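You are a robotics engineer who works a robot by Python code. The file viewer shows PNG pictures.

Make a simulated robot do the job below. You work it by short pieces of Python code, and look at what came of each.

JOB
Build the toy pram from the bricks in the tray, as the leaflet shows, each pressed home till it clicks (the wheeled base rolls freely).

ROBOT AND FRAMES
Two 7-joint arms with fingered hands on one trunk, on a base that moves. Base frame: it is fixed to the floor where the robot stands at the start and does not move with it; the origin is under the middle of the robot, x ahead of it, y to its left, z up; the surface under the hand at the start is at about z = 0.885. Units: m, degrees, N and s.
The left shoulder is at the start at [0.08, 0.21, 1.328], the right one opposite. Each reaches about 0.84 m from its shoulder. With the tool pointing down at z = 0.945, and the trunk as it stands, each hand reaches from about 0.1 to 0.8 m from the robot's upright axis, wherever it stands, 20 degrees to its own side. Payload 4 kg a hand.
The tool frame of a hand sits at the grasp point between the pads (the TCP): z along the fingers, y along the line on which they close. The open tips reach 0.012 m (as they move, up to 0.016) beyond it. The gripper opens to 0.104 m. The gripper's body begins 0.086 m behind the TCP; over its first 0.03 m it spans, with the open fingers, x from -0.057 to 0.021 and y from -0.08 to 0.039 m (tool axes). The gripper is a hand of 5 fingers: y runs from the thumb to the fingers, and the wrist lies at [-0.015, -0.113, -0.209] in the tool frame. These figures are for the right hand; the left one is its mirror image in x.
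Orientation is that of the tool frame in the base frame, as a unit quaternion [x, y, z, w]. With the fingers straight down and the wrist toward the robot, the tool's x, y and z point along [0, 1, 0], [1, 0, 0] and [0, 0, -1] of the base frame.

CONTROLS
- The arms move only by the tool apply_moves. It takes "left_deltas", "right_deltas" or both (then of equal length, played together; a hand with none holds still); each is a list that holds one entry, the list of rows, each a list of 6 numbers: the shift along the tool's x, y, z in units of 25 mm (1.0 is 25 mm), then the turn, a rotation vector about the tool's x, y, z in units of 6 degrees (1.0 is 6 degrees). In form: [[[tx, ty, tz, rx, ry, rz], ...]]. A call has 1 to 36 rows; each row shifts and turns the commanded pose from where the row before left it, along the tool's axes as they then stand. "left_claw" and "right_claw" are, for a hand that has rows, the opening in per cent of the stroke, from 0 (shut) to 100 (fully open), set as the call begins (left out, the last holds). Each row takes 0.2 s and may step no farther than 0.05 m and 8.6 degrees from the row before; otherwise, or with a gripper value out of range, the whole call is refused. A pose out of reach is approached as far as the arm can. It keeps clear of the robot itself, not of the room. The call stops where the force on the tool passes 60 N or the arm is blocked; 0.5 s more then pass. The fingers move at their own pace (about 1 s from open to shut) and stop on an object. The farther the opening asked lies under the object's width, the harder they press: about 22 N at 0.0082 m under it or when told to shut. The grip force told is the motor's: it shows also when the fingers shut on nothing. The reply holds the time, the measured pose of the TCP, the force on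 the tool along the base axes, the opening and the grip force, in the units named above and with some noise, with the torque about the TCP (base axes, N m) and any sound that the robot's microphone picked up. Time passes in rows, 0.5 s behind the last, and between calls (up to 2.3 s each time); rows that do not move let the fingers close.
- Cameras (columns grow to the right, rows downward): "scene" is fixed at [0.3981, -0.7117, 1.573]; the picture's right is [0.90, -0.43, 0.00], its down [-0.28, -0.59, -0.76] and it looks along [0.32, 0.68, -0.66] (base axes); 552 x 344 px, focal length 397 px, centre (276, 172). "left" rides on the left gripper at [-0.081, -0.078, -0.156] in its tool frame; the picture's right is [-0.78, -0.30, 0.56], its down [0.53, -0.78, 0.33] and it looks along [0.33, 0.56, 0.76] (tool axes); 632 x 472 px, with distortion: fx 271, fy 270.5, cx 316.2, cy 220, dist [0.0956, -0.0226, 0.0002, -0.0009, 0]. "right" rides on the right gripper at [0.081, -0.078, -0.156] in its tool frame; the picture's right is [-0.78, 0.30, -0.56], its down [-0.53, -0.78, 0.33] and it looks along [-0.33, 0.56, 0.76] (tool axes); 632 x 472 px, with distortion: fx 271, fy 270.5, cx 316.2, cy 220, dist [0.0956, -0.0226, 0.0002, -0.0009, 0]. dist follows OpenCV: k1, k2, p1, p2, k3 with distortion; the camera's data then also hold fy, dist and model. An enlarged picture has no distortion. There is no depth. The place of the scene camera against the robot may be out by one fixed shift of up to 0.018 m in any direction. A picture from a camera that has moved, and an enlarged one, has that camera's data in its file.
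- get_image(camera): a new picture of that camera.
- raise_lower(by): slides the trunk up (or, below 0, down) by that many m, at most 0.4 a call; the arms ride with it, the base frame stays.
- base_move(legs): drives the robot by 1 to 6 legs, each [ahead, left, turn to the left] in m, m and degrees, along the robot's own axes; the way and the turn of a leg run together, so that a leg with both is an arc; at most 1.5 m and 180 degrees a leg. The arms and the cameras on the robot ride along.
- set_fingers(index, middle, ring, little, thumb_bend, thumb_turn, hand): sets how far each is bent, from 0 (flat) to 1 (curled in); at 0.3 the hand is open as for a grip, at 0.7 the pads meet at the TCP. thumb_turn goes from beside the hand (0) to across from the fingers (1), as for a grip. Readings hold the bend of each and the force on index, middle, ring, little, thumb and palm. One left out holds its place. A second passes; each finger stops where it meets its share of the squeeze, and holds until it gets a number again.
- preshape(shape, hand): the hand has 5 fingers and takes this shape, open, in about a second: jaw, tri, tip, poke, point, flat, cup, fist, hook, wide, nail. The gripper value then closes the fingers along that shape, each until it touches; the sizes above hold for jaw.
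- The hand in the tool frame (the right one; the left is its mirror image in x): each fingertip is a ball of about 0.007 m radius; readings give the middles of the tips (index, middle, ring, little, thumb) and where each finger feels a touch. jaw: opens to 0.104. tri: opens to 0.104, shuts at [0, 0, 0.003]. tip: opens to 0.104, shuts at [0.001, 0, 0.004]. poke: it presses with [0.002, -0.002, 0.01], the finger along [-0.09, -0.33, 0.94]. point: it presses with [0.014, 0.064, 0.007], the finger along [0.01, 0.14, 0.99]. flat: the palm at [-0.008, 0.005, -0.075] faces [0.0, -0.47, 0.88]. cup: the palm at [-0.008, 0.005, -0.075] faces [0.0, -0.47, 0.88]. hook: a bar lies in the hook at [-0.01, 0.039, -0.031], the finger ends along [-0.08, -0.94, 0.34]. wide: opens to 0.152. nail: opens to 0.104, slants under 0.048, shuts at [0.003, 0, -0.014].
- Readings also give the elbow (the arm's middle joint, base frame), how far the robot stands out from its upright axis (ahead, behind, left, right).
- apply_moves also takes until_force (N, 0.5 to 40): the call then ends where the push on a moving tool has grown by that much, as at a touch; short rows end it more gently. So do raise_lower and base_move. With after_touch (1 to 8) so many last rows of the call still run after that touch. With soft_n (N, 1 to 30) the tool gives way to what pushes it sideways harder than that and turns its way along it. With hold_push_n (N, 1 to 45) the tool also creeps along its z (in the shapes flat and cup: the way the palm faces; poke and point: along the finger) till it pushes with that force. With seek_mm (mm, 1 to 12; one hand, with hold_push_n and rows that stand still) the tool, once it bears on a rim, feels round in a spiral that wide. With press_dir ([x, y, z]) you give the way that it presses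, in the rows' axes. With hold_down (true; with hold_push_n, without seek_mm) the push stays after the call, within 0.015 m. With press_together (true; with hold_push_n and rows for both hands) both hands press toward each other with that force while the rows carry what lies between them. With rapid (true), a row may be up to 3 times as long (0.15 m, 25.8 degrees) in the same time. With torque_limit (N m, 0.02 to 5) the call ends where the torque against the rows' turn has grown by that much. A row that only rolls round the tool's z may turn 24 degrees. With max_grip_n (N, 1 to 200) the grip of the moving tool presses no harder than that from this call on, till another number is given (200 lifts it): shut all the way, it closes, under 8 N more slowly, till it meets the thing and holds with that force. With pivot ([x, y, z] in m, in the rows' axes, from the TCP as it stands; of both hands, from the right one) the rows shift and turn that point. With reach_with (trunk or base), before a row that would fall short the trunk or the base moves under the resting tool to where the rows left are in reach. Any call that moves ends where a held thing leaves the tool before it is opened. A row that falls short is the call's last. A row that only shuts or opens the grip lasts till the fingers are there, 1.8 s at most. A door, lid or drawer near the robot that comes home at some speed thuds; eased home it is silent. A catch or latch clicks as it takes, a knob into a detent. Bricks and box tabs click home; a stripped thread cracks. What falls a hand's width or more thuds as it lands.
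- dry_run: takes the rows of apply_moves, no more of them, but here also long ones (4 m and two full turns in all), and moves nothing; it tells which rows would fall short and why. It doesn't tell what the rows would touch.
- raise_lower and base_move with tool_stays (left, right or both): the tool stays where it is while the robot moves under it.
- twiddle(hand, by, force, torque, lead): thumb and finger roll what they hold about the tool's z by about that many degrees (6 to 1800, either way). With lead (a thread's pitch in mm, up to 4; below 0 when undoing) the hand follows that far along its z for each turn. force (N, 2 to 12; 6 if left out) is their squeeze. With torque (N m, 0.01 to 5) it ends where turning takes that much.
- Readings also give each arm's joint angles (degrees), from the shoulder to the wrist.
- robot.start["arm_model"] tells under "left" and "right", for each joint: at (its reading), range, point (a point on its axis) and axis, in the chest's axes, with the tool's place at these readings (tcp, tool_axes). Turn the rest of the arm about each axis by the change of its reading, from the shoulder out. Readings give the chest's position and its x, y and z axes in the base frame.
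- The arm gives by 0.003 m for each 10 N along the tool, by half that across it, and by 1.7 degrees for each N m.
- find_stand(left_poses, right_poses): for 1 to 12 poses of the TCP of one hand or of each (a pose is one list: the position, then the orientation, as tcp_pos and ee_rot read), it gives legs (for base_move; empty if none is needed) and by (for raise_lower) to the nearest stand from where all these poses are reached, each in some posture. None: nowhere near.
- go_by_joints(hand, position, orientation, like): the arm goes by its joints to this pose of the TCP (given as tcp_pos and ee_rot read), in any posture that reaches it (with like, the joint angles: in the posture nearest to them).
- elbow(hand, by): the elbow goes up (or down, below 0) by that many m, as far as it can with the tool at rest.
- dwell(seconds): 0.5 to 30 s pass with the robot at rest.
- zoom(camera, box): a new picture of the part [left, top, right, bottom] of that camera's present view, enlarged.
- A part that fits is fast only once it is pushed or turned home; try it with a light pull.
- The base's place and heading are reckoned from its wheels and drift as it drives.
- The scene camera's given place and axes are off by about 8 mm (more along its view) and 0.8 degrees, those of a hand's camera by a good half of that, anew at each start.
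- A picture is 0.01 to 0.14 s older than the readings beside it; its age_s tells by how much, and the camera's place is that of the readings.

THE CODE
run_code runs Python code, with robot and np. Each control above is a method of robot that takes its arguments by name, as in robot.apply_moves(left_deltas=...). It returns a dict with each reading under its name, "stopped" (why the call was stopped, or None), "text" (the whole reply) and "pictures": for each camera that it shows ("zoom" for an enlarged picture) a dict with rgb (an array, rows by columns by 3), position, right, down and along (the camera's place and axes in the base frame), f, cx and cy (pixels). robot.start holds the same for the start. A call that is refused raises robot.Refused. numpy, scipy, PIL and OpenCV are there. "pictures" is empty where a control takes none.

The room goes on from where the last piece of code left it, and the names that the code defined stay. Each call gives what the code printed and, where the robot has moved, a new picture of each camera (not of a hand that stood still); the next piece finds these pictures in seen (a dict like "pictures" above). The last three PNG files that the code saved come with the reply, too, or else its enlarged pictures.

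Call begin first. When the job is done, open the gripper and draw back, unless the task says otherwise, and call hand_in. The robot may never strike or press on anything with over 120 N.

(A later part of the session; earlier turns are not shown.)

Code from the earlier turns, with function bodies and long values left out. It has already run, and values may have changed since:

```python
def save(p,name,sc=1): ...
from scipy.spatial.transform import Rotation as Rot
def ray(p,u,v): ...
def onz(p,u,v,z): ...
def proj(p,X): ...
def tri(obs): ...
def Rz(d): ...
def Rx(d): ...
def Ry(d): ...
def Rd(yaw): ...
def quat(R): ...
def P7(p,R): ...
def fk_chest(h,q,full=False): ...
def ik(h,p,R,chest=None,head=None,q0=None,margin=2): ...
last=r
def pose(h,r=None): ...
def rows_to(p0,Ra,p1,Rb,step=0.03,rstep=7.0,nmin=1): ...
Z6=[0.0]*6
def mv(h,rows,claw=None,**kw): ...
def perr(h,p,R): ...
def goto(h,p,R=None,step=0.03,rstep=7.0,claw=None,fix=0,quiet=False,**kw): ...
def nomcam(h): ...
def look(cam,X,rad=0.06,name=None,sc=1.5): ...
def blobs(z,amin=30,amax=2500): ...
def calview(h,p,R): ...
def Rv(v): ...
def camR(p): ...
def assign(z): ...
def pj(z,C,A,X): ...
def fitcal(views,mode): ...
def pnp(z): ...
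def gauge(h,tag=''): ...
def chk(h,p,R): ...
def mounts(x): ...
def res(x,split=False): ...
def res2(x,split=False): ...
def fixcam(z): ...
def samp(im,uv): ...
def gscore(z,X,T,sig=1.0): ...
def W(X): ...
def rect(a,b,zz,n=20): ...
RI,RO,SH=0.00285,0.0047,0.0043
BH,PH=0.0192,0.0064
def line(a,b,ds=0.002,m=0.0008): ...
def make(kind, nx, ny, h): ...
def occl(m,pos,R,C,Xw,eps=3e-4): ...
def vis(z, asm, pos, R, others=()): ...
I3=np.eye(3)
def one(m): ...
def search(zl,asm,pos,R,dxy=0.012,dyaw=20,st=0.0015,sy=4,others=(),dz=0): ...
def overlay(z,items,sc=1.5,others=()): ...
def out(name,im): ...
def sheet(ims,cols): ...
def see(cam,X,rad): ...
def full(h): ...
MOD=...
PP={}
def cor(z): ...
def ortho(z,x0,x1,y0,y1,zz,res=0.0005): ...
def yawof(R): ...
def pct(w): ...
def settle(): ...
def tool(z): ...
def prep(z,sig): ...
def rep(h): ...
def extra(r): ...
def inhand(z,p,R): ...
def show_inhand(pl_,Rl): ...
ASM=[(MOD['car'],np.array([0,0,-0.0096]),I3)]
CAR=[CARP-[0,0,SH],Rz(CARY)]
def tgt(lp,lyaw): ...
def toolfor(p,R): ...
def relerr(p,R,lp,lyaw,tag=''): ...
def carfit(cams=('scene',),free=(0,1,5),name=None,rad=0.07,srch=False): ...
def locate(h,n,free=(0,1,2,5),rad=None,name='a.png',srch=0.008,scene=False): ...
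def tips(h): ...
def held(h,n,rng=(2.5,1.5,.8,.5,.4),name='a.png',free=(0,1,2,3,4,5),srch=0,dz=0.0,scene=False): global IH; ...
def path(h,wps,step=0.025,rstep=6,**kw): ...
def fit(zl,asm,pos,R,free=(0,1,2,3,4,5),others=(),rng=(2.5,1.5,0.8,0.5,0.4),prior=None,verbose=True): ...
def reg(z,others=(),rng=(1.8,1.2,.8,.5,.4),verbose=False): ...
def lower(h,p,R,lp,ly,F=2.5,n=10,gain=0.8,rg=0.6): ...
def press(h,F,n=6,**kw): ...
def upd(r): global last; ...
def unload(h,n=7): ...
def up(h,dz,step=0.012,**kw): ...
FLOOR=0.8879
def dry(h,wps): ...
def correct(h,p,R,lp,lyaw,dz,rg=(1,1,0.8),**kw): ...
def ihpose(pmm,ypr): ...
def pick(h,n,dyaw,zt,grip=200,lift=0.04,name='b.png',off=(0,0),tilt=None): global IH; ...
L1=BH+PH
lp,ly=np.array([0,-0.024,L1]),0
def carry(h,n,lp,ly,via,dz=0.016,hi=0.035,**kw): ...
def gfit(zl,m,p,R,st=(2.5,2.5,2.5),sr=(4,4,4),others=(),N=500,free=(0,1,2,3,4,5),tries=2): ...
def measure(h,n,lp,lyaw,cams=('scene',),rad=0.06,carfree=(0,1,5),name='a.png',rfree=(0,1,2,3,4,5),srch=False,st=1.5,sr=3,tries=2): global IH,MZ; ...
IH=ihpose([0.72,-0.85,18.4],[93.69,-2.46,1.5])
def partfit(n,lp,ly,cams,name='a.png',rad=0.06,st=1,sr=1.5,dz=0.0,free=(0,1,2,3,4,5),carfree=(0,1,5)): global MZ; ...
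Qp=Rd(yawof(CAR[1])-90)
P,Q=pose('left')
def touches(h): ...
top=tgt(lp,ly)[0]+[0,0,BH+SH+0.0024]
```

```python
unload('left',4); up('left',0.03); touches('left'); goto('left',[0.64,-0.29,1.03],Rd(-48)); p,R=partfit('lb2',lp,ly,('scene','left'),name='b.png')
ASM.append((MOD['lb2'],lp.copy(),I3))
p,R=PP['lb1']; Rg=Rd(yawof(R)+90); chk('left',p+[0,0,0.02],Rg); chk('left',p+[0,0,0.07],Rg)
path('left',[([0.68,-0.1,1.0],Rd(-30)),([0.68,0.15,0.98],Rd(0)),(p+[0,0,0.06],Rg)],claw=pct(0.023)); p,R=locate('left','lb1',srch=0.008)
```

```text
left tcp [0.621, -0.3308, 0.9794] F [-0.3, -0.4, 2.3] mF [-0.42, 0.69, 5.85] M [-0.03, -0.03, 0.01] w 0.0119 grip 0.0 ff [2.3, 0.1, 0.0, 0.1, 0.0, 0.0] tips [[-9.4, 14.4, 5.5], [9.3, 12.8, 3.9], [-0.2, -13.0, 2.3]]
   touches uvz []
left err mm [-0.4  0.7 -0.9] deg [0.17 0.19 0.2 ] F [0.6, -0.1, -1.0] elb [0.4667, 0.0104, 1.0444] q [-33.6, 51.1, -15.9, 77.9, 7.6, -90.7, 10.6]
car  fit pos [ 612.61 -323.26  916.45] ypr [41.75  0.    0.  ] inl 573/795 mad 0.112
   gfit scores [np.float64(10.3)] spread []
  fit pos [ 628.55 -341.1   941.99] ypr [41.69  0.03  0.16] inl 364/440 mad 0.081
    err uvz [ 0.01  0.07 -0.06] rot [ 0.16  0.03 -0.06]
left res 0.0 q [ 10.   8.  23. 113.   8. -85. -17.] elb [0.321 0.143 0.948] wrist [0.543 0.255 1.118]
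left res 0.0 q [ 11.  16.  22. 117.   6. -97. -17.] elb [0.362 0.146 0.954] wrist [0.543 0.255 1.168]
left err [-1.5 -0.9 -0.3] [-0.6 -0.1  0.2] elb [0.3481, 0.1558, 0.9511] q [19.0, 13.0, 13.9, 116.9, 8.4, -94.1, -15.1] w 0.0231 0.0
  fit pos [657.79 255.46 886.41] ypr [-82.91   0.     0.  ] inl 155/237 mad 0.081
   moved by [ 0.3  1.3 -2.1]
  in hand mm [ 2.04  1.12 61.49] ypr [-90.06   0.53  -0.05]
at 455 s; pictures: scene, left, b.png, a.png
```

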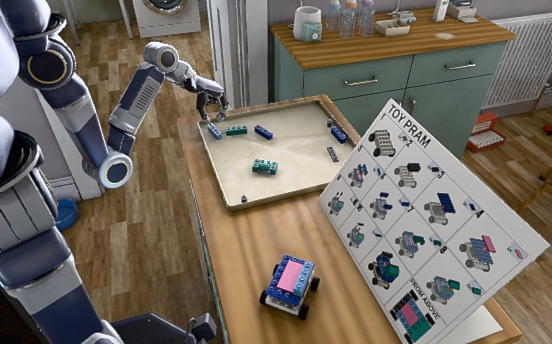

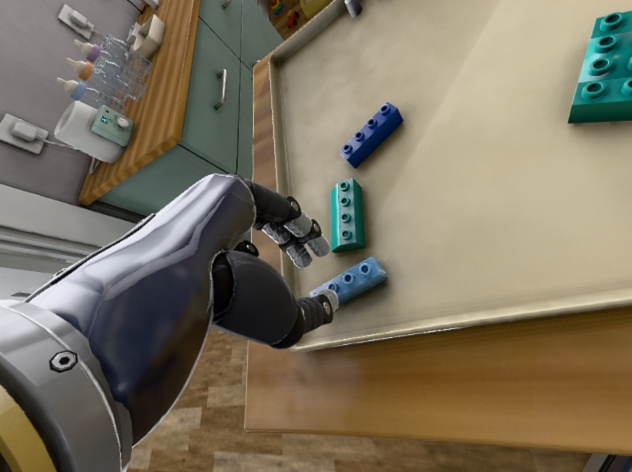

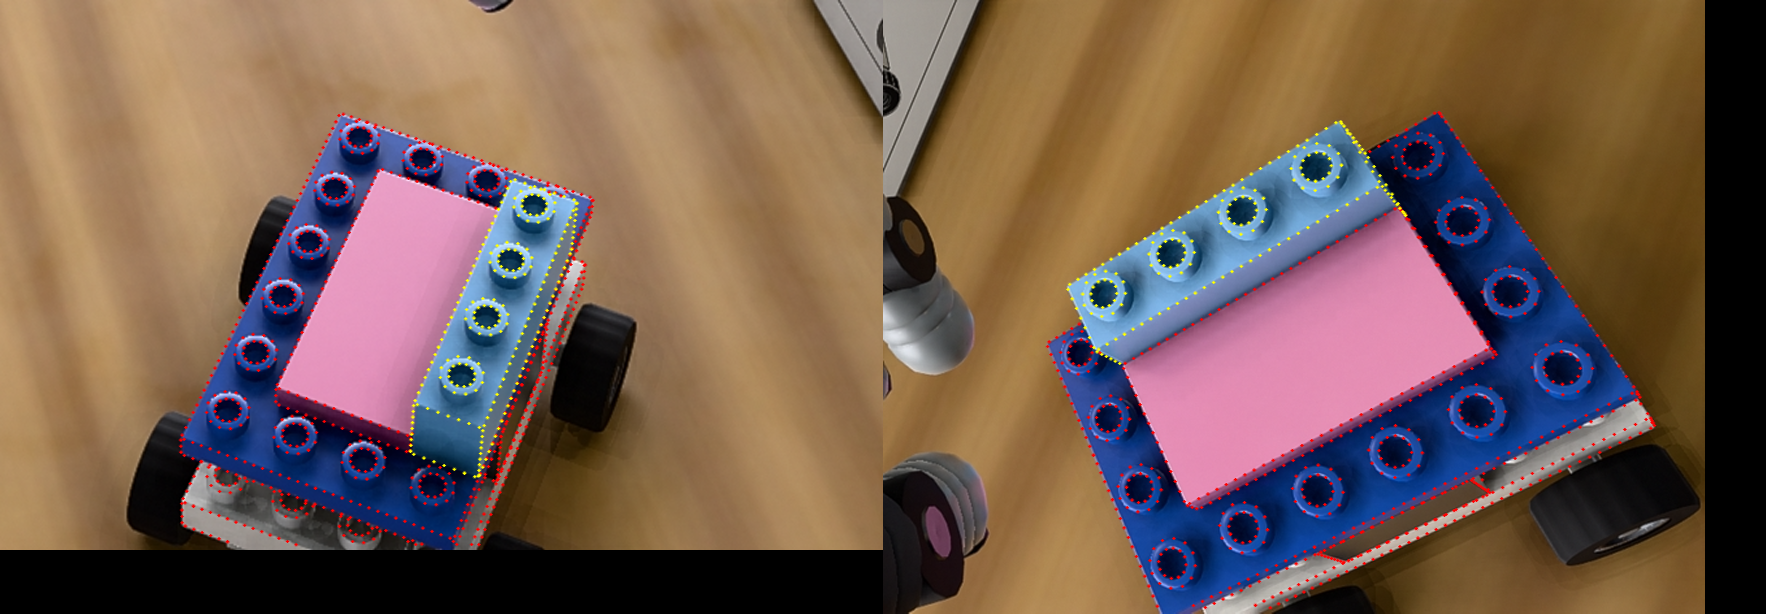

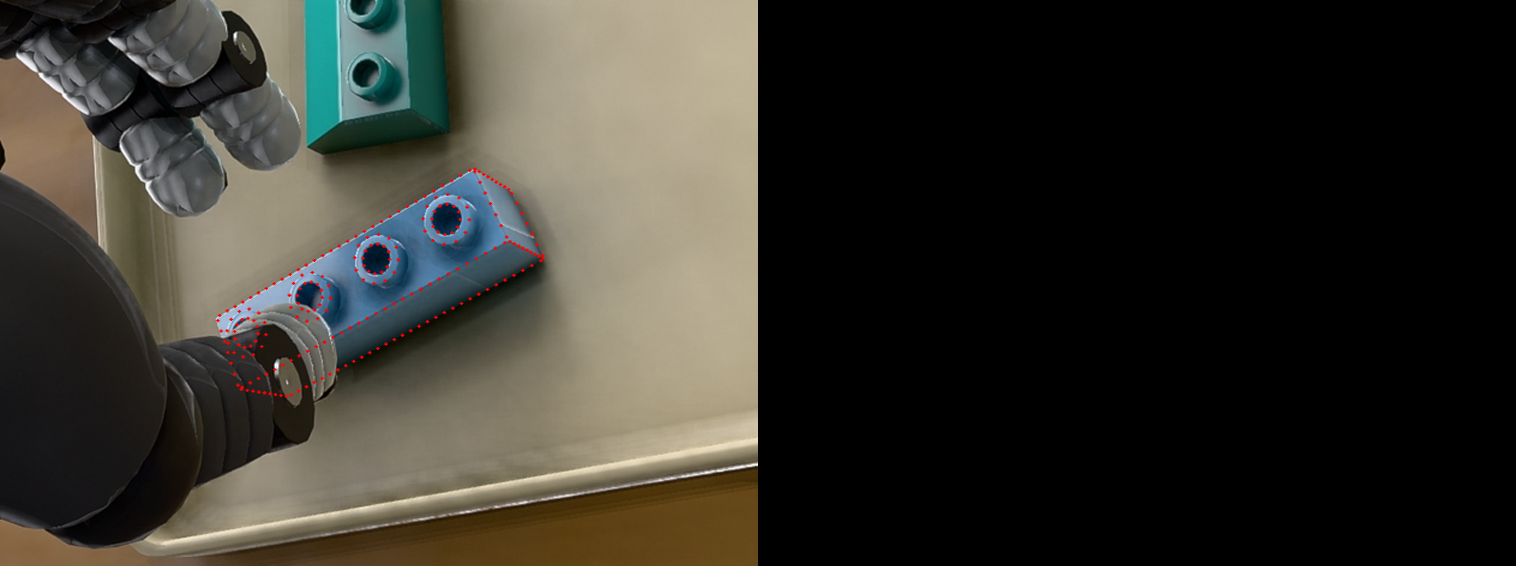

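```python
def locate(h,n,free=(0,1,5),rad=None,name='a.png',srch=0.008,scene=False):
    settle(); m=MOD[n]; p,R=PP[n]; p=np.r_[p[:2],FLOOR]; rad=rad or max(0.03,m['nx']*0.008+0.022)
    zl=[see(h,p+[0,0,m['h']*.7],rad)]+([see('scene',p+[0,0,m['h']*.7],rad)] if scene else [])
    if m['kind']=='round': free=(0,1)
    if srch: p,R=search(zl,one(m),p,R,dxy=srch,dyaw=0 if m['kind']=='round' else 8,st=min(0.0015,srch/4),sy=2)
    p,R=fit(zl,one(m),p,R,free=free,rng=(1.5,1,.6,.5)); print('   moved by',((p-PP[n][0])*1000).round(1)); PP[n]=(p,R); show_inhand(*inhand(zl[0],p,R))
    if name: out(name,sheet([overlay(z,[(one(m),p,R)],1.2) for z in zl],len(zl)))
    return p,R
def held(h,n,name='a.png',st=1.5,sr=3,free=(0,1,2,3,4,5),**kw):
    global IH
    settle(); P,Q=pose(h); m=MOD[n]; p=P+Q@IH[0]; rad=max(0.03,m['nx']*0.008+0.022); z=see(h,p+[0,0,m['h']*.7],rad); P,Q=tool(z); p,R=P+Q@IH[0],Q@IH[1]
    p,R=gfit([z],m,p,R,(st,)*3,(sr,)*3,free=free); IH=inhand(z,p,R); show_inhand(*IH); tips(h)
    if name: out(name,overlay(z,[(one(m),p,R)],1.2))
    return p,R
def pick(h,n,dyaw,zt,grip=200,lift=0.04,name='b.png',off=(0,0),tilt=None):
    global IH
    p,R=PP[n]; Rg=Rd(yawof(R)+dyaw) if tilt is None else Rd(yawof(R)+dyaw)@tilt
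    g=lambda p:np.r_[p[:2],FLOOR+zt]+Rg[:,0]*off[0]+Rg[:,1]*off[1]
    goto(h,g(p)+[0,0,0.02],Rg,step=0.012,until_force=4,quiet=True); p,R=locate(h,n,srch=0.003,name=None)
    z=see(h,p,0.05); Pt,Qt=tool(z); Pm,Qm=pose(h)
    r=goto(h,g(p)+(Pm-Pt),Rg,step=0.006,until_force=4,quiet=True)
    p,R=locate(h,n,srch=0.002,name=name); tips(h)
    if r['stopped']: return False
    z=see(h,p,0.05); IH=inhand(z,p,R); IH=(IH[0]*[1,0,1],IH[1])
    r=mv(h,[Z6]*6,claw=0,max_grip_n=grip); rep(h)
    r=up(h,lift,step=0.008); held(h,n,name=name); return True
def carry(h,n,lp,ly,via,dz=0.018,hi=0.04,**kw):
    p,R=tgt(lp,ly); P,Q=toolfor(p,R)
    path(h,via+[(P+[0,0,hi],Q),(P+[0,0,dz],Q)]); return measure(h,n,lp,ly,st=2,sr=4,**kw)
ok=pick('left','lb1',90,0.0195,off=(0,-0.001))
if ok:
    lp,ly=np.array([0,0.024,L1]),180
    p,R=carry('left','lb1',lp,ly,[([0.68,0.12,0.98],Rd(-5)),([0.67,-0.12,1.01],Rd(-40))],hi=0.045)
```

```text
fit pos [657.52 255.67 887.9 ] ypr [-82.81   0.     0.  ] inl 149/237 mad 0.095
   moved by [-0.3  0.2  1.5]
  in hand mm [-1.75 -0.52 39.09] ypr [-89.97  -0.26   0.16]
  fit pos [657.24 254.85 887.9 ] ypr [-83.01   0.     0.  ] inl 114/237 mad 0.113
   moved by [-0.3 -0.8  0. ]
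  in hand mm [-0.36 -0.73 17.68] ypr [-89.69  -0.05  -0.06]
   z 0.9055 F -0.3 w 0.0231 [(0, [-9.0, 18.9, 3.1], None, 0.0), (1, [9.3, 19.6, 4.0], None, 0.1), (4, [0.2, -18.5, 3.1], None, 0.1)]
left tcp [0.6583, 0.2555, 0.9056] F [-0.6, -0.6, 0.0] mF [-0.04, -0.11, 0.17] M [0.0, 0.02, 0.0] w 0.0106 grip 22.1 ff [10.0, 10.2, 0.0, 0.1, 20.3, 0.1] tips [[-8.5, 12.0, 3.9], [7.8, 11.1, 3.7], [-0.5, -12.7, 2.6]]
   gfit scores [np.float64(3.62), np.float64(3.61)] spread [np.float64(0.02)]
  fit pos [657.23 256.21 927.55] ypr [-82.98   1.71  -1.87] inl 130/237 mad 0.062
  in hand mm [ 1.12  0.1  19.  ] ypr [-89.59   1.56  -1.93]
   z 0.9463 F -0.7 w 0.0106 [(0, [-8.5, 12.0, 3.9], [1.0, -4.4, 0.2], 10.4), (1, [7.8, 11.1, 3.7], [0.5, -3.3, -0.1], 9.7), (4, [-0.5, -12.7, 2.6], [0.9, 4.8, -0.7], 20.0)]
left err [2.3 0.  1.1] [-0.2 -0.   0.5] elb [0.4356, 0.0256, 1.0135] q [-36.3, 41.8, -18.5, 82.2, 4.5, -83.7, 15.9] w 0.0101 22.6
car  fit pos [ 612.56 -323.22  916.45] ypr [41.8  0.   0. ] inl 544/855 mad 0.118
reg  fit pos [ 612.53 -323.71  915.99] ypr [41.77 -0.01  0.04] inl 452/923 mad 0.135
   gfit scores [np.float64(8.26), np.float64(8.26)] spread [np.float64(0.01)]
  fit pos [ 597.58 -304.37  961.3 ] ypr [-140.01   -1.37   -0.03] inl 248/474 mad 0.102
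   joint err uvz [ 1.39  0.04 19.25] rot [ 0.05  1.37 -1.81]
  in hand mm [ 0.62 -0.55 18.91] ypr [-91.77   0.22  -2.16]
at 468 s; pictures: scene, left, b.png, a.png
```

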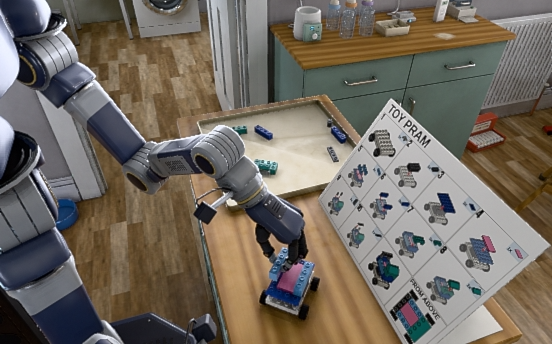

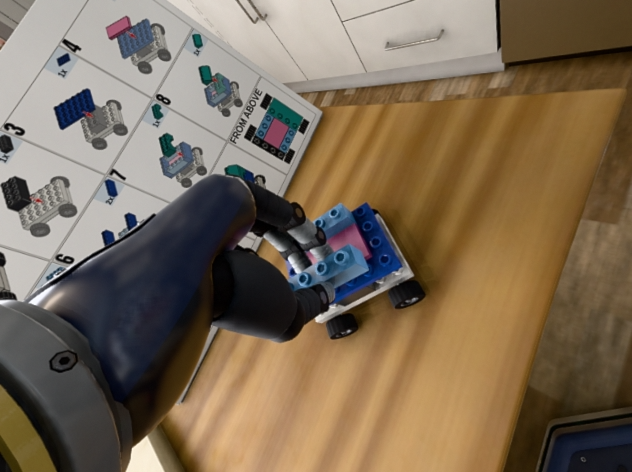

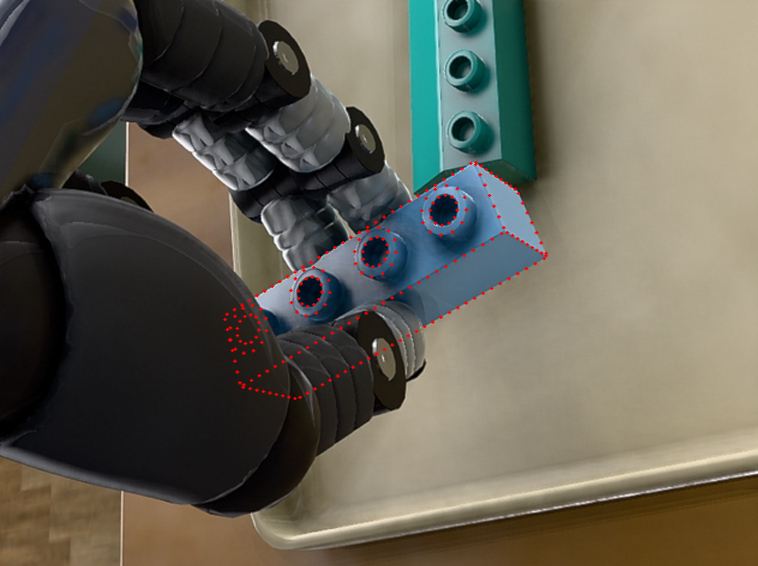

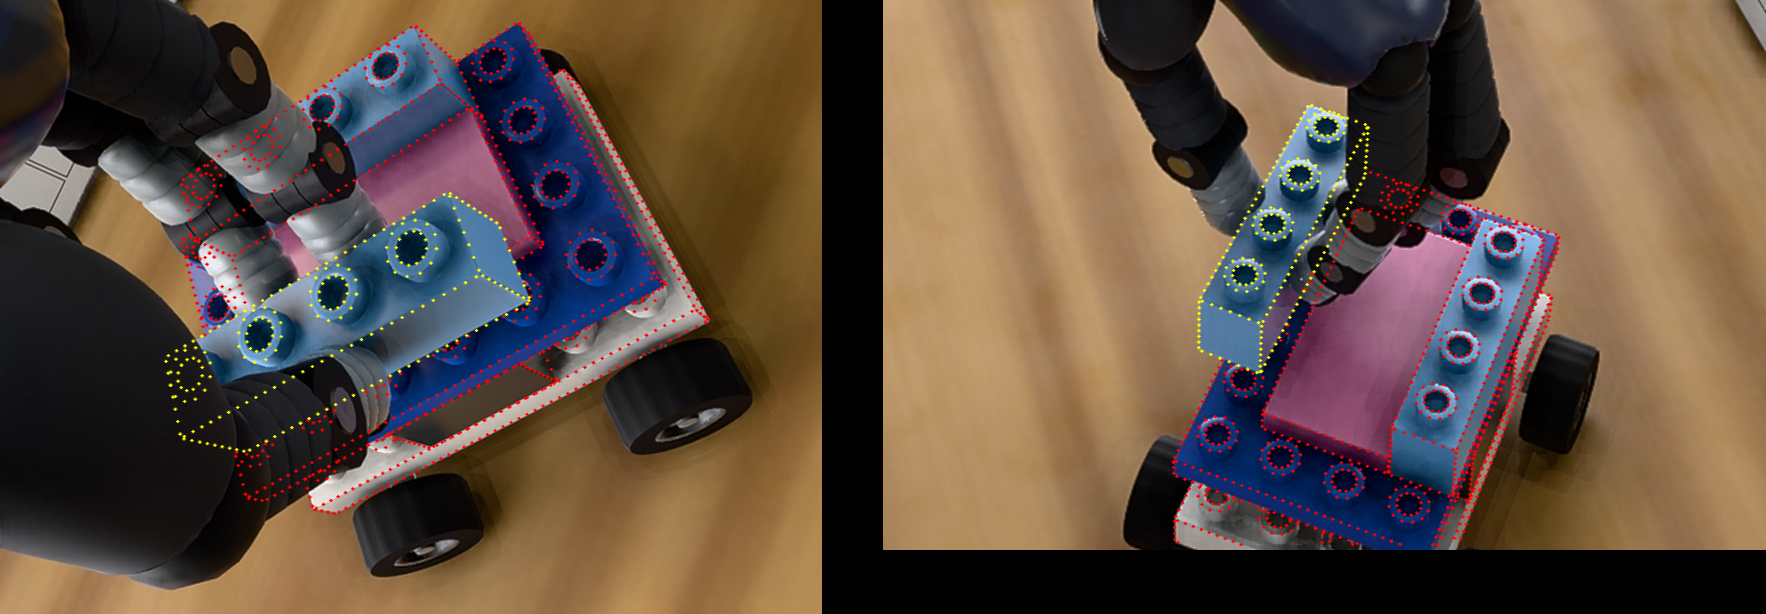

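```python
def errs(p,R,lp,ly):
    return (CAR[1].T@(p-CAR[0])-lp)*1000,np.degrees(Rot.from_matrix(CAR[1].T@R@Rz(ly).T).as_rotvec())
def align(h,n,p,R,lp,ly,dz=0.0085,bias=(0,0,0),tol=1.2,rtol=1.3,rg=(1,1,.9),**kw):
    for k in range(3):
        correct(h,p,R,lp+np.array(bias),ly,dz,rg=rg); p,R=measure(h,n,lp,ly,st=1,sr=2,**kw); e,a=errs(p,R,lp+np.array(bias),ly)
        if np.hypot(*e[:2])<tol and np.abs(a*(np.array(rg)>0)).max()<rtol: return p,R,True
        if np.hypot(*e[:2])>4 or np.abs(a*(np.array(rg)>0)).max()>5: break
    return p,R,False
b=(0,0.0005,0)
p,R,ok=align('left','lb1',p,R,lp,ly,bias=b)
if ok: lower('left',p,R,lp+b,ly,gain=1); p,R=measure('left','lb1',lp,ly,st=1,sr=2); tips('left')
```

```text
move [ -1.69  -0.88 -10.75] [ 0.88 -1.06  1.63]
car  fit pos [ 612.55 -323.21  916.45] ypr [41.79  0.    0.  ] inl 507/831 mad 0.117
reg  fit pos [ 612.63 -323.71  916.19] ypr [41.74 -0.01  0.09] inl 443/868 mad 0.125
   gfit scores [np.float64(8.34), np.float64(8.33)] spread [np.float64(0.01)]
  fit pos [ 595.93 -305.67  950.49] ypr [-138.67    0.09    0.52] inl 253/474 mad 0.104
   joint err uvz [-0.7   0.15  8.44] rot [-0.52 -0.08 -0.46]
  in hand mm [ 0.55 -0.41 18.72] ypr [-91.81   0.16  -1.5 ]
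STOPPED stopped in row 8 (left hand): the force on the tool changed by as much as was asked; the commanded pose now lies on the row's line, as far along as the tool got
car  fit pos [ 611.73 -323.18  916.45] ypr [42.16  0.    0.  ] inl 484/798 mad 0.116
reg  fit pos [ 611.62 -324.86  916.3 ] ypr [42.12  0.01  0.11] inl 413/877 mad 0.127
   gfit scores [np.float64(8.7), np.float64(8.7)] spread [np.float64(0.01)]
  fit pos [ 596.05 -305.28  944.98] ypr [-137.84    0.11    0.76] inl 260/442 mad 0.088
   joint err uvz [ 0.38 -0.21  2.93] rot [-0.76 -0.11 -0.  ]
  in hand mm [ 0.54 -0.44 18.78] ypr [-91.49   0.25  -1.18]
   z 0.9632 F 0.0 w 0.0103 [(0, [-10.4, 11.0, 3.6], [0.4, -4.7, 0.2], 12.0), (1, [9.6, 11.3, 2.7], [0.3, -3.6, 0.1], 9.5), (4, [-0.5, -12.7, 2.6], [0.5, 5.1, -0.1], 21.1)]
at 473 s; pictures: scene, left, a.png
```

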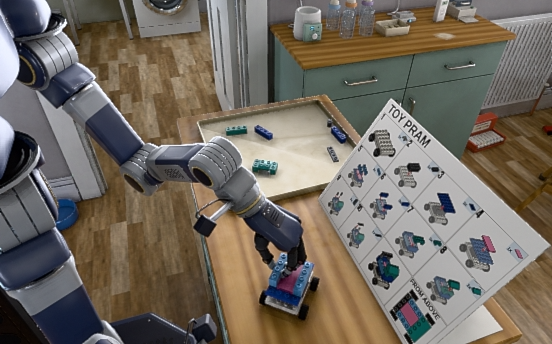

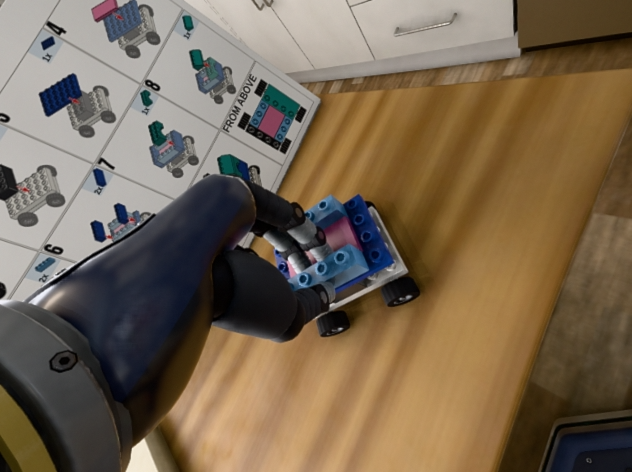

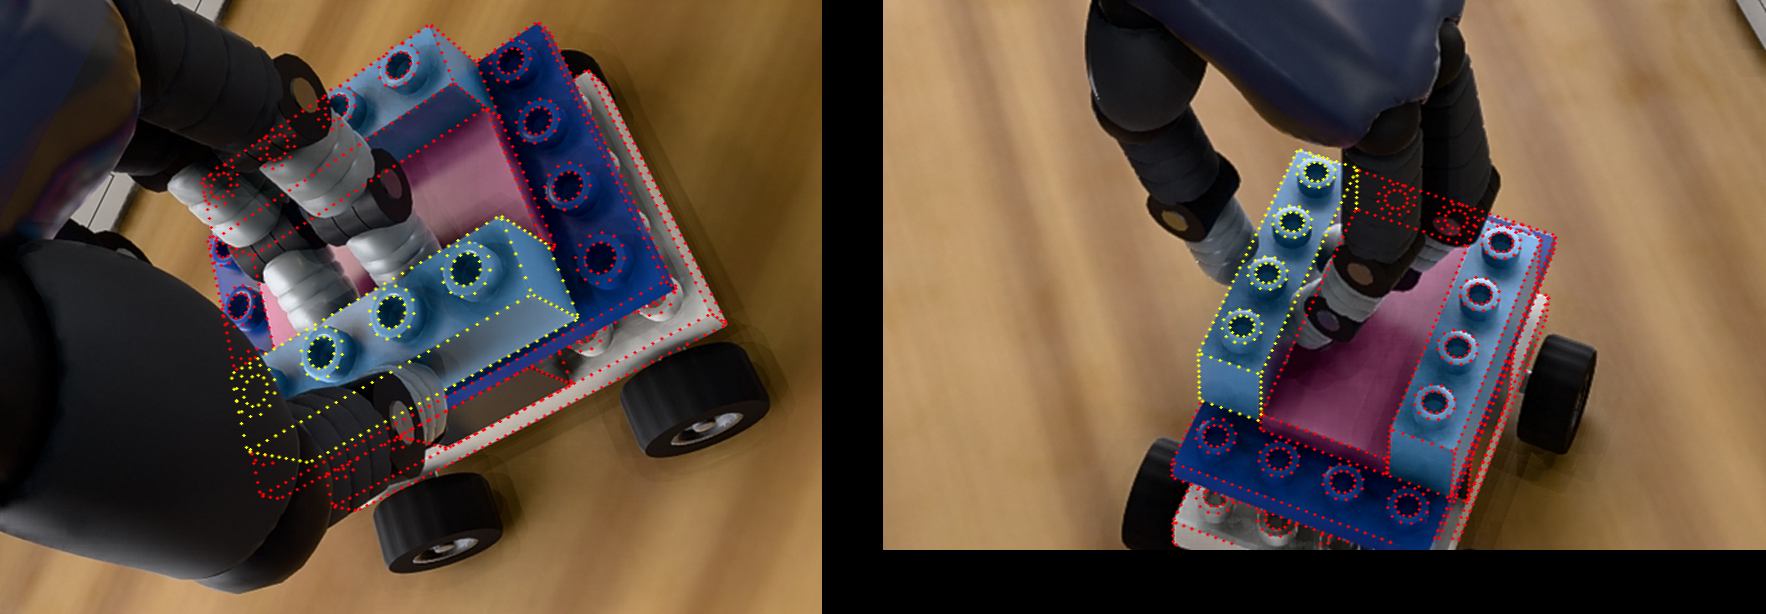

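```python
def toppress(h,n,lp,ly,tyaw,Fs=(5,10,14,18),lift=0.028,opn=0.024,yoff=0.013,hgt=None,cams=None,ctr=None):
    unload(h); mv(h,[Z6]*3,claw=pct(opn)); up(h,lift); 
    if opn<0.02: mv(h,[Z6]*3,claw=pct(0.02))
    mv(h,[Z6]*3,claw=pct(0.011))
    p,R=partfit(n,lp,ly,cams or ('scene',h),dz=0.002,name='b.png'); e,a=errs(p,R,lp,ly)
    if np.hypot(*e[:2])>1.2 or np.abs(a).max()>4: print('not seated'); return False
    Qp=Rd(yawof(CAR[1])+tyaw); top=tgt(lp if ctr is None else ctr,ly)[0]+[0,0,(hgt or BH+SH)+e[2]/1000]
    goto(h,top+[0,0,0.004]-Qp@[0,yoff,0.0123],Qp,step=0.008,fix=1)
    mv(h,[[0,0,0.04,0,0,0]]*9,until_force=2.5)
    for F in Fs:
        c=press(h,F); touches(h)
        if c: return True
    return False
for F in [7,11,14]:
    c=press('left',F); tips('left')
    if c: break
if not c: c=toppress('left','lb1',lp,ly,-90)
print('clicked',c)
```

```text
left tcp [0.5959, -0.3071, 0.9619] F [-0.8, 1.4, 7.4] mF [-0.87, 0.92, 5.62] M [0.04, 0.01, -0.01] w 0.0104 grip 21.9 ff [12.1, 9.6, 0.0, 0.0, 23.3, 0.0] tips [[-10.4, 11.0, 3.6], [9.6, 11.3, 2.7], [-0.5, -12.7, 2.6]]
   z 0.9619 F 7.4 w 0.0104 [(0, [-10.4, 11.0, 3.6], [0.3, -3.3, -1.1], 12.1), (1, [9.6, 11.3, 2.7], [1.1, -4.3, 0.1], 9.6), (4, [-0.5, -12.7, 2.6], [-0.3, 4.4, -1.1], 23.3)]
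left tcp [0.5963, -0.3081, 0.9594] F [-2.0, 2.3, 9.6] mF [-1.26, 1.41, 8.71] M [0.01, 0.0, -0.02] w 0.0112 grip 22.6 ff [12.7, 10.1, 0.0, 0.0, 23.9, 0.1] tips [[-6.8, 10.8, 4.5], [9.6, 11.3, 2.7], [1.1, -13.5, 2.3]]
   z 0.9594 F 9.6 w 0.0112 [(0, [-6.8, 10.8, 4.5], [-0.2, -4.3, -0.5], 12.7), (1, [9.6, 11.3, 2.7], [0.7, -3.6, 0.0], 10.1), (4, [1.1, -13.5, 2.3], [-0.4, 5.7, -0.3], 23.9)]
left tcp [0.5964, -0.3086, 0.959] F [-3.3, 2.2, 11.7] mF [-2.14, 2.16, 12.72] M [0.01, 0.02, 0.0] w 0.0115 grip 22.2 ff [15.8, 9.4, 0.0, 0.0, 24.1, 0.0] tips [[-7.3, 11.5, 3.5], [9.7, 11.5, 2.9], [1.1, -13.5, 2.3]]
   z 0.959 F 11.7 w 0.0115 [(0, [-7.3, 11.5, 3.5], [-0.6, -4.2, 1.4], 15.8), (1, [9.7, 11.5, 2.9], [0.6, -5.2, 0.4], 9.4), (4, [1.1, -13.5, 2.3], [0.8, 3.9, -0.5], 24.1)]
left tcp [0.5962, -0.3077, 0.9597] F [1.1, -0.8, 1.3] mF [-0.09, 0.16, 4.37] M [-0.01, -0.02, 0.01] w 0.0114 grip 22.3 ff [11.9, 9.9, 0.1, 0.0, 20.2, 0.0] tips [[-7.3, 11.5, 3.5], [9.7, 11.5, 2.9], [1.1, -13.5, 2.3]]
car  fit pos [ 612.72 -322.27  916.45] ypr [42.14  0.    0.  ] inl 535/801 mad 0.111
   gfit scores [np.float64(7.79)] spread []
  fit pos [ 596.97 -304.36  941.89] ypr [-137.83    0.61    0.61] inl 239/405 mad 0.083
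    err uvz [ 0.34 -0.15 -0.16] rot [-0.61 -0.61  0.03]
left err mm [ 0.3  1.5 -0.1] deg [0.24 0.34 0.21] F [-0.9, 0.3, 0.7] elb [0.4344, 0.0254, 1.0117] q [-36.8, 41.7, -19.0, 84.1, 3.4, -88.2, 16.5]
STOPPED stopped in row 5 (left hand): the force on the tool changed by as much as was asked; the commanded pose now lies on the row's line, as far along as the tool got
left tcp [0.5891, -0.2952, 0.9754] F [1.2, -1.1, 4.2] mF [0.7, -0.54, 3.69] M [-0.03, -0.05, 0.04] w 0.0117 grip 0.1 ff [0.9, 3.7, 0.0, 0.0, 0.1, 0.1] tips [[-8.3, 12.1, 2.3], [9.0, 12.9, 3.2], [-0.9, -12.7, 3.6]]
   touches uvz [[-4.8, 22.9, 47.7], [10.5, 25.7, 47.5], None, None, None]
  **  489.4 heard: click
>> heard: click
left tcp [0.5892, -0.2952, 0.9753] F [0.4, -0.4, 9.2] mF [0.44, -0.22, 9.09] M [-0.11, -0.1, -0.02] w 0.0103 grip 0.0 ff [5.3, 4.6, 0.0, 0.0, 0.0, 0.0] tips [[-7.8, 12.4, 3.5], [8.1, 12.3, 3.8], [-0.9, -12.7, 3.6]]
   touches uvz [[-5.1, 23.0, 47.5], [11.5, 25.6, 46.8], None, None, None]
clicked True
at 489 s; pictures: scene, left, b.png
```

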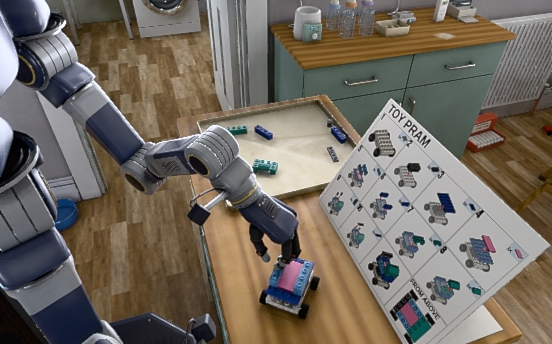

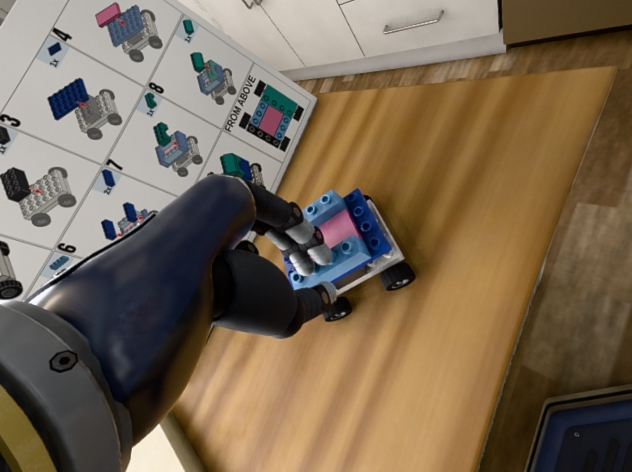

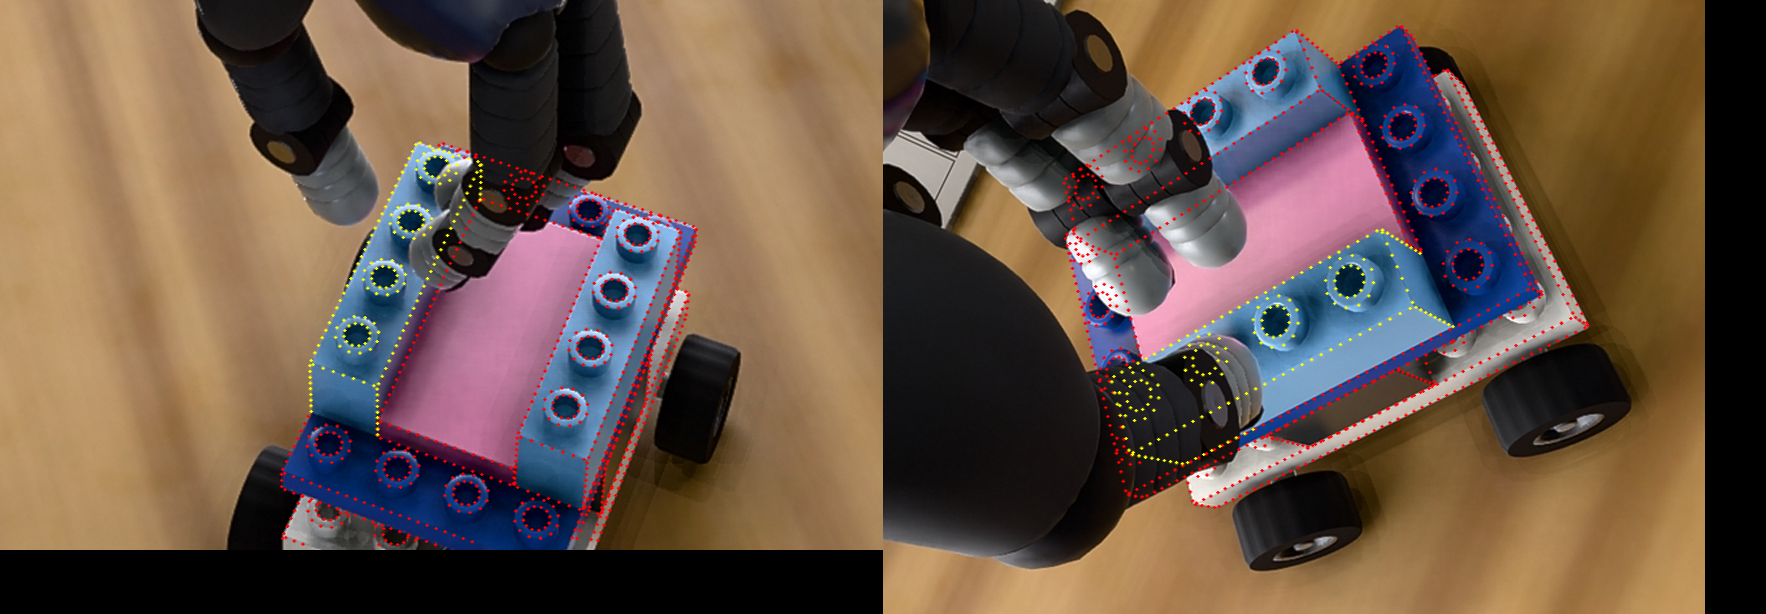

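```python
unload('left',4); up('left',0.03); touches('left'); goto('left',[0.64,-0.29,1.03],Rd(-48)); p,R=partfit('lb1',lp,ly,('scene','left'),name='b.png')
ASM.append((MOD['lb1'],lp.copy(),I3))
r=upd(robot.preshape(shape='poke',hand='right')); print((np.array(r['right_fingertips'])*1000).round(0),r['right_width'])
def Rt(yaw,tilt,roll=0): return Rd(yaw)@Rx(-tilt)@Ry(roll)
print(Rt(0,35))
for y in (42,70,90):
    for t in (25,35): print(y,t,end=' '); chk('right',tgt([-0.015,0,L1+PH],0)[0]-Rt(y,t)@[0.002,-0.002,0.01],Rt(y,t))
for ro in (-20,-30,20,30): print(ro,Rt(-94,0,ro)[:,2],end=' '); chk('left',PP['db2'][0]+[0,0,0.015],Rt(-94,0,ro))
upd(robot.preshape(shape='tip',hand='left'))
p,R=PP['db1']; Rg=Rd(yawof(R)); chk('left',p+[0,0,0.015],Rg)
path('left',[([0.70,-0.08,1.0],Rd(-55)),([0.76,0.12,0.98],Rd(-70)),(p+[0,0,0.06],Rg)],claw=pct(0.076)); p,R=locate('left','db1',srch=0.008)
```

```text
left tcp [0.5896, -0.2943, 0.9794] F [0.9, -0.2, 3.0] mF [-0.67, 0.42, 4.11] M [-0.05, -0.02, -0.03] w 0.0108 grip 0.2 ff [2.3, 0.1, 0.0, 0.0, 0.1, 0.0] tips [[-8.9, 15.2, 5.2], [8.8, 13.9, 3.7], [-0.9, -12.7, 3.6]]
   touches uvz []
left err mm [ 0.6 -1.3  0.9] deg [ 0.15 -0.07 -0.31] F [-0.2, -0.9, -0.3] elb [0.4676, 0.0051, 1.0445] q [-33.6, 51.3, -16.0, 77.7, 7.8, -90.5, 10.2]
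car  fit pos [ 613.86 -321.23  916.45] ypr [42.12  0.    0.  ] inl 572/809 mad 0.110
   gfit scores [np.float64(10.64)] spread []
  fit pos [ 598.03 -303.45  941.71] ypr [-137.9     0.09    0.83] inl 328/395 mad 0.083
    err uvz [ 0.18 -0.2  -0.34] rot [-0.83 -0.09 -0.02]
[[  1.   7.   5.]
 [ -9.  -3. -42.]
 [-25.  -7. -50.]
 [-37.  -9. -56.]
 [ 10.   1. -38.]] 0.0002
[[ 0.      0.8192  0.5736]
 [ 1.      0.      0.    ]
 [ 0.      0.5736 -0.8192]]
42 25 right res 0.0 q [ 47.  14. -15. 103.  65. -94. -63.] elb [ 0.265 -0.311  0.952] wrist [ 0.47  -0.473  1.1  ]
42 35 right res 0.0 q [ 49.  10. -12.  99.  74. -92. -71.] elb [ 0.254 -0.295  0.949] wrist [ 0.453 -0.489  1.064]
70 25 right res 0.0 q [  42.   30.  -16.   81.   75. -110.  -77.] elb [ 0.32  -0.372  0.978] wrist [ 0.552 -0.519  1.1  ]
70 35 right res 0.0 q [  43.   29.  -13.   76.   82. -111.  -82.] elb [ 0.317 -0.366  0.975] wrist [ 0.544 -0.541  1.064]
90 25 right res 0.0 q [  47.   44.  -38.   65.   90. -113.  -89.] elb [ 0.344 -0.434  1.022] wrist [ 0.62  -0.525  1.1  ]
90 35 right res 0.0 q [  48.   45.  -40.   57.   99. -113.  -93.] elb [ 0.342 -0.441  1.026] wrist [ 0.62  -0.548  1.064]
-20 [-0.3412  0.0239 -0.9397] left res 127.6 q [ 11.  77.   3.   4.  32. -76. -93.] elb [0.585 0.163 1.162] wrist [0.884 0.18  1.134]
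-30 [-0.4988  0.0349 -0.866 ] left res 150.9 q [ 11.  77.   9.   4.  26. -79. -88.] elb [0.585 0.161 1.163] wrist [0.884 0.182 1.136]
20 [ 0.3412 -0.0239 -0.9397] left res 38.4 q [  12.   74.   -1.    4.   43.  -62. -118.] elb [0.58  0.169 1.148] wrist [0.877 0.188 1.107]
30 [ 0.4988 -0.0349 -0.866 ] left res 18.7 q [  12.   73.   18.    4.   30.  -60. -127.] elb [0.578 0.162 1.143] wrist [0.873 0.195 1.093]
left res 0.0 q [  24.   46.    4.   56.   35. -100.  -82.] elb [0.493 0.205 1.027] wrist [0.765 0.301 1.113]
left err [-0.   1.9 -0.5] [0.2 0.3 0.1] elb [0.503, 0.2178, 1.034] q [25.7, 49.3, 0.1, 60.8, 38.4, -105.4, -76.7] w 0.0787 0.1
  fit pos [788.11 189.83 887.9 ] ypr [-70.85   0.     0.  ] inl 190/237 mad 0.083
   moved by [ 0.5  1.5 -1. ]
  in hand mm [ 0.81  0.56 60.3 ] ypr [ 0.09 -0.25  0.24]
at 502 s; pictures: scene, right, left, b.png, a.png
```

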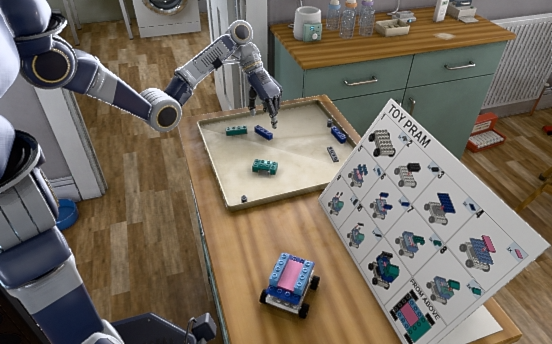

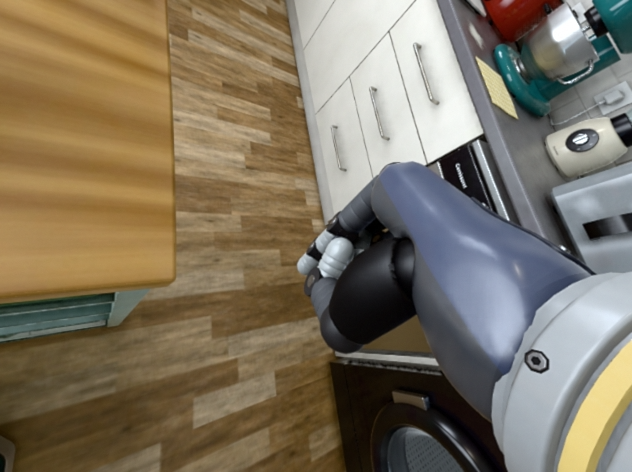

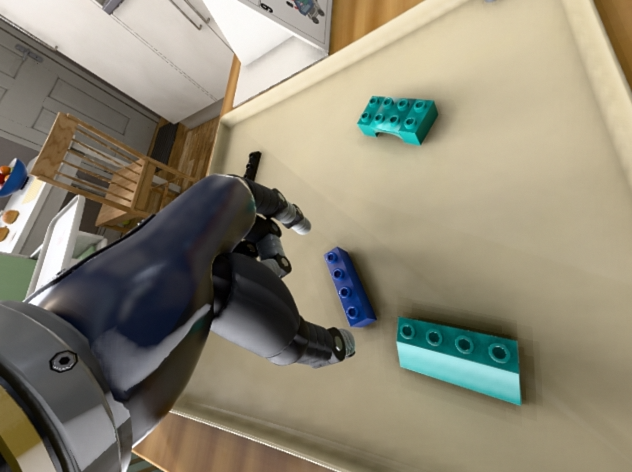

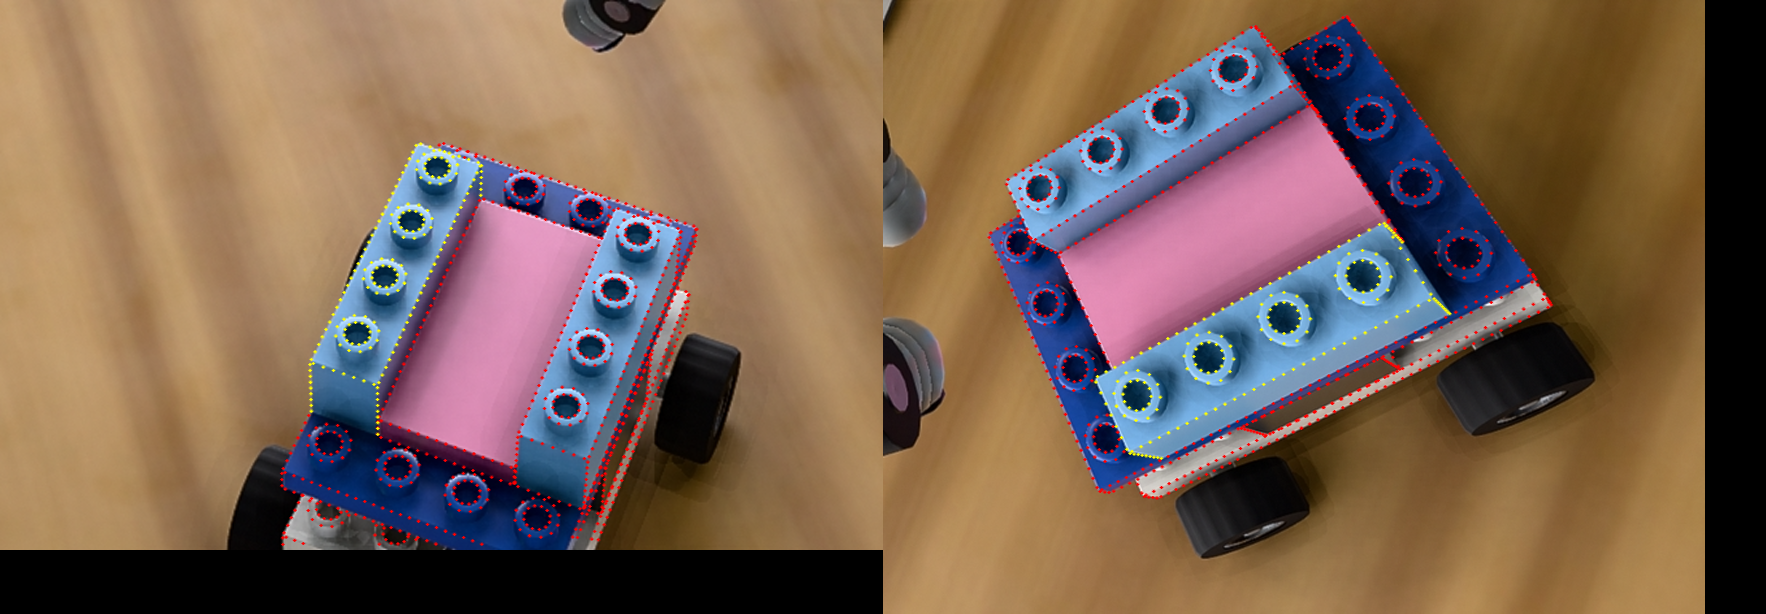

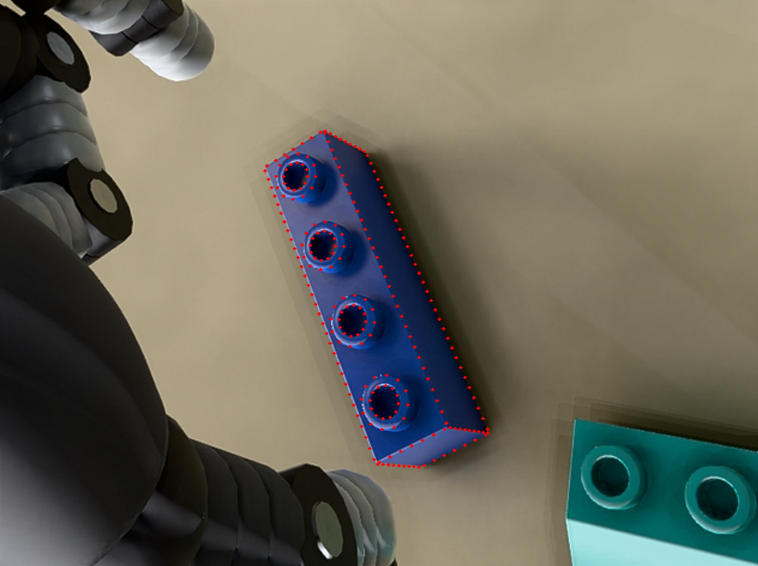

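```python
ok=pick('left','db1',0,0.0165)
if ok:
    lp,ly=np.array([0.040,0,L1]),-90
    p,R=carry('left','db1',lp,ly,[([0.76,0.12,0.98],Rd(-65)),([0.68,-0.12,1.02],Rd(-50))],dz=0.03,hi=0.05)
```

```text
fit pos [788.04 188.5  887.9 ] ypr [-70.76   0.     0.  ] inl 167/237 mad 0.091
   moved by [-0.1 -1.3  0. ]
  in hand mm [ 0.3  -0.75 35.01] ypr [0.24 0.17 0.01]
  fit pos [787.85 189.03 887.9 ] ypr [-70.8   0.    0. ] inl 145/237 mad 0.112
   moved by [-0.2  0.5  0. ]
  in hand mm [-0.48 -0.14 17.29] ypr [0.23 0.19 0.08]
   z 0.9058 F 0.4 w 0.0787 [(0, [0.2, 44.6, 4.6], None, 0.0), (1, [9.4, -3.6, -47.0], None, 0.0), (4, [0.1, -45.6, 3.6], None, 0.0)]
left tcp [0.7882, 0.1887, 0.9059] F [-0.9, 0.9, 0.5] mF [-0.02, -0.08, -0.17] M [0.02, -0.02, -0.02] w 0.0531 grip 21.9 ff [21.0, 0.0, 0.0, 0.0, 21.2, 0.0] tips [[0.0, 33.4, 4.6], [9.8, -4.3, -58.3], [-0.3, -37.8, 2.6]]
   gfit scores [np.float64(4.54), np.float64(4.54)] spread [np.float64(0.02)]
  fit pos [788.55 189.81 927.75] ypr [-70.57  -0.48   0.81] inl 158/237 mad 0.068
  in hand mm [ 0.91 -0.26 18.55] ypr [ 0.38 -0.3   0.86]
   z 0.9463 F -0.3 w 0.0531 [(0, [0.0, 33.4, 4.6], [0.1, -2.1, -1.2], 21.1), (1, [8.9, -2.5, -58.1], None, 0.1), (4, [-0.3, -37.8, 2.6], [0.3, 4.5, 0.1], 21.1)]
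left err [ 0.8 -2.1 -2.9] [ 0.6  0.1 -0. ] elb [0.463, 0.0178, 1.032] q [-32.7, 47.8, -17.4, 74.5, 8.3, -84.3, 10.5] w 0.0531 21.8
car  fit pos [ 613.81 -321.25  916.45] ypr [42.16  0.    0.  ] inl 603/902 mad 0.119
reg  fit pos [ 614.01 -322.43  915.99] ypr [42.03 -0.07 -0.  ] inl 673/984 mad 0.118
   gfit scores [np.float64(9.39), np.float64(9.38)] spread [np.float64(0.01)]
  fit pos [ 644.14 -292.8   971.14] ypr [-48.4    0.97   0.95] inl 292/474 mad 0.106
   joint err uvz [ 1.58  0.73 29.09] rot [ 0.97 -0.95 -0.56]
  in hand mm [ 1.16 -0.84 17.63] ypr [-0.22  0.15  1.58]
at 517 s; pictures: scene, left, b.png, a.png
```

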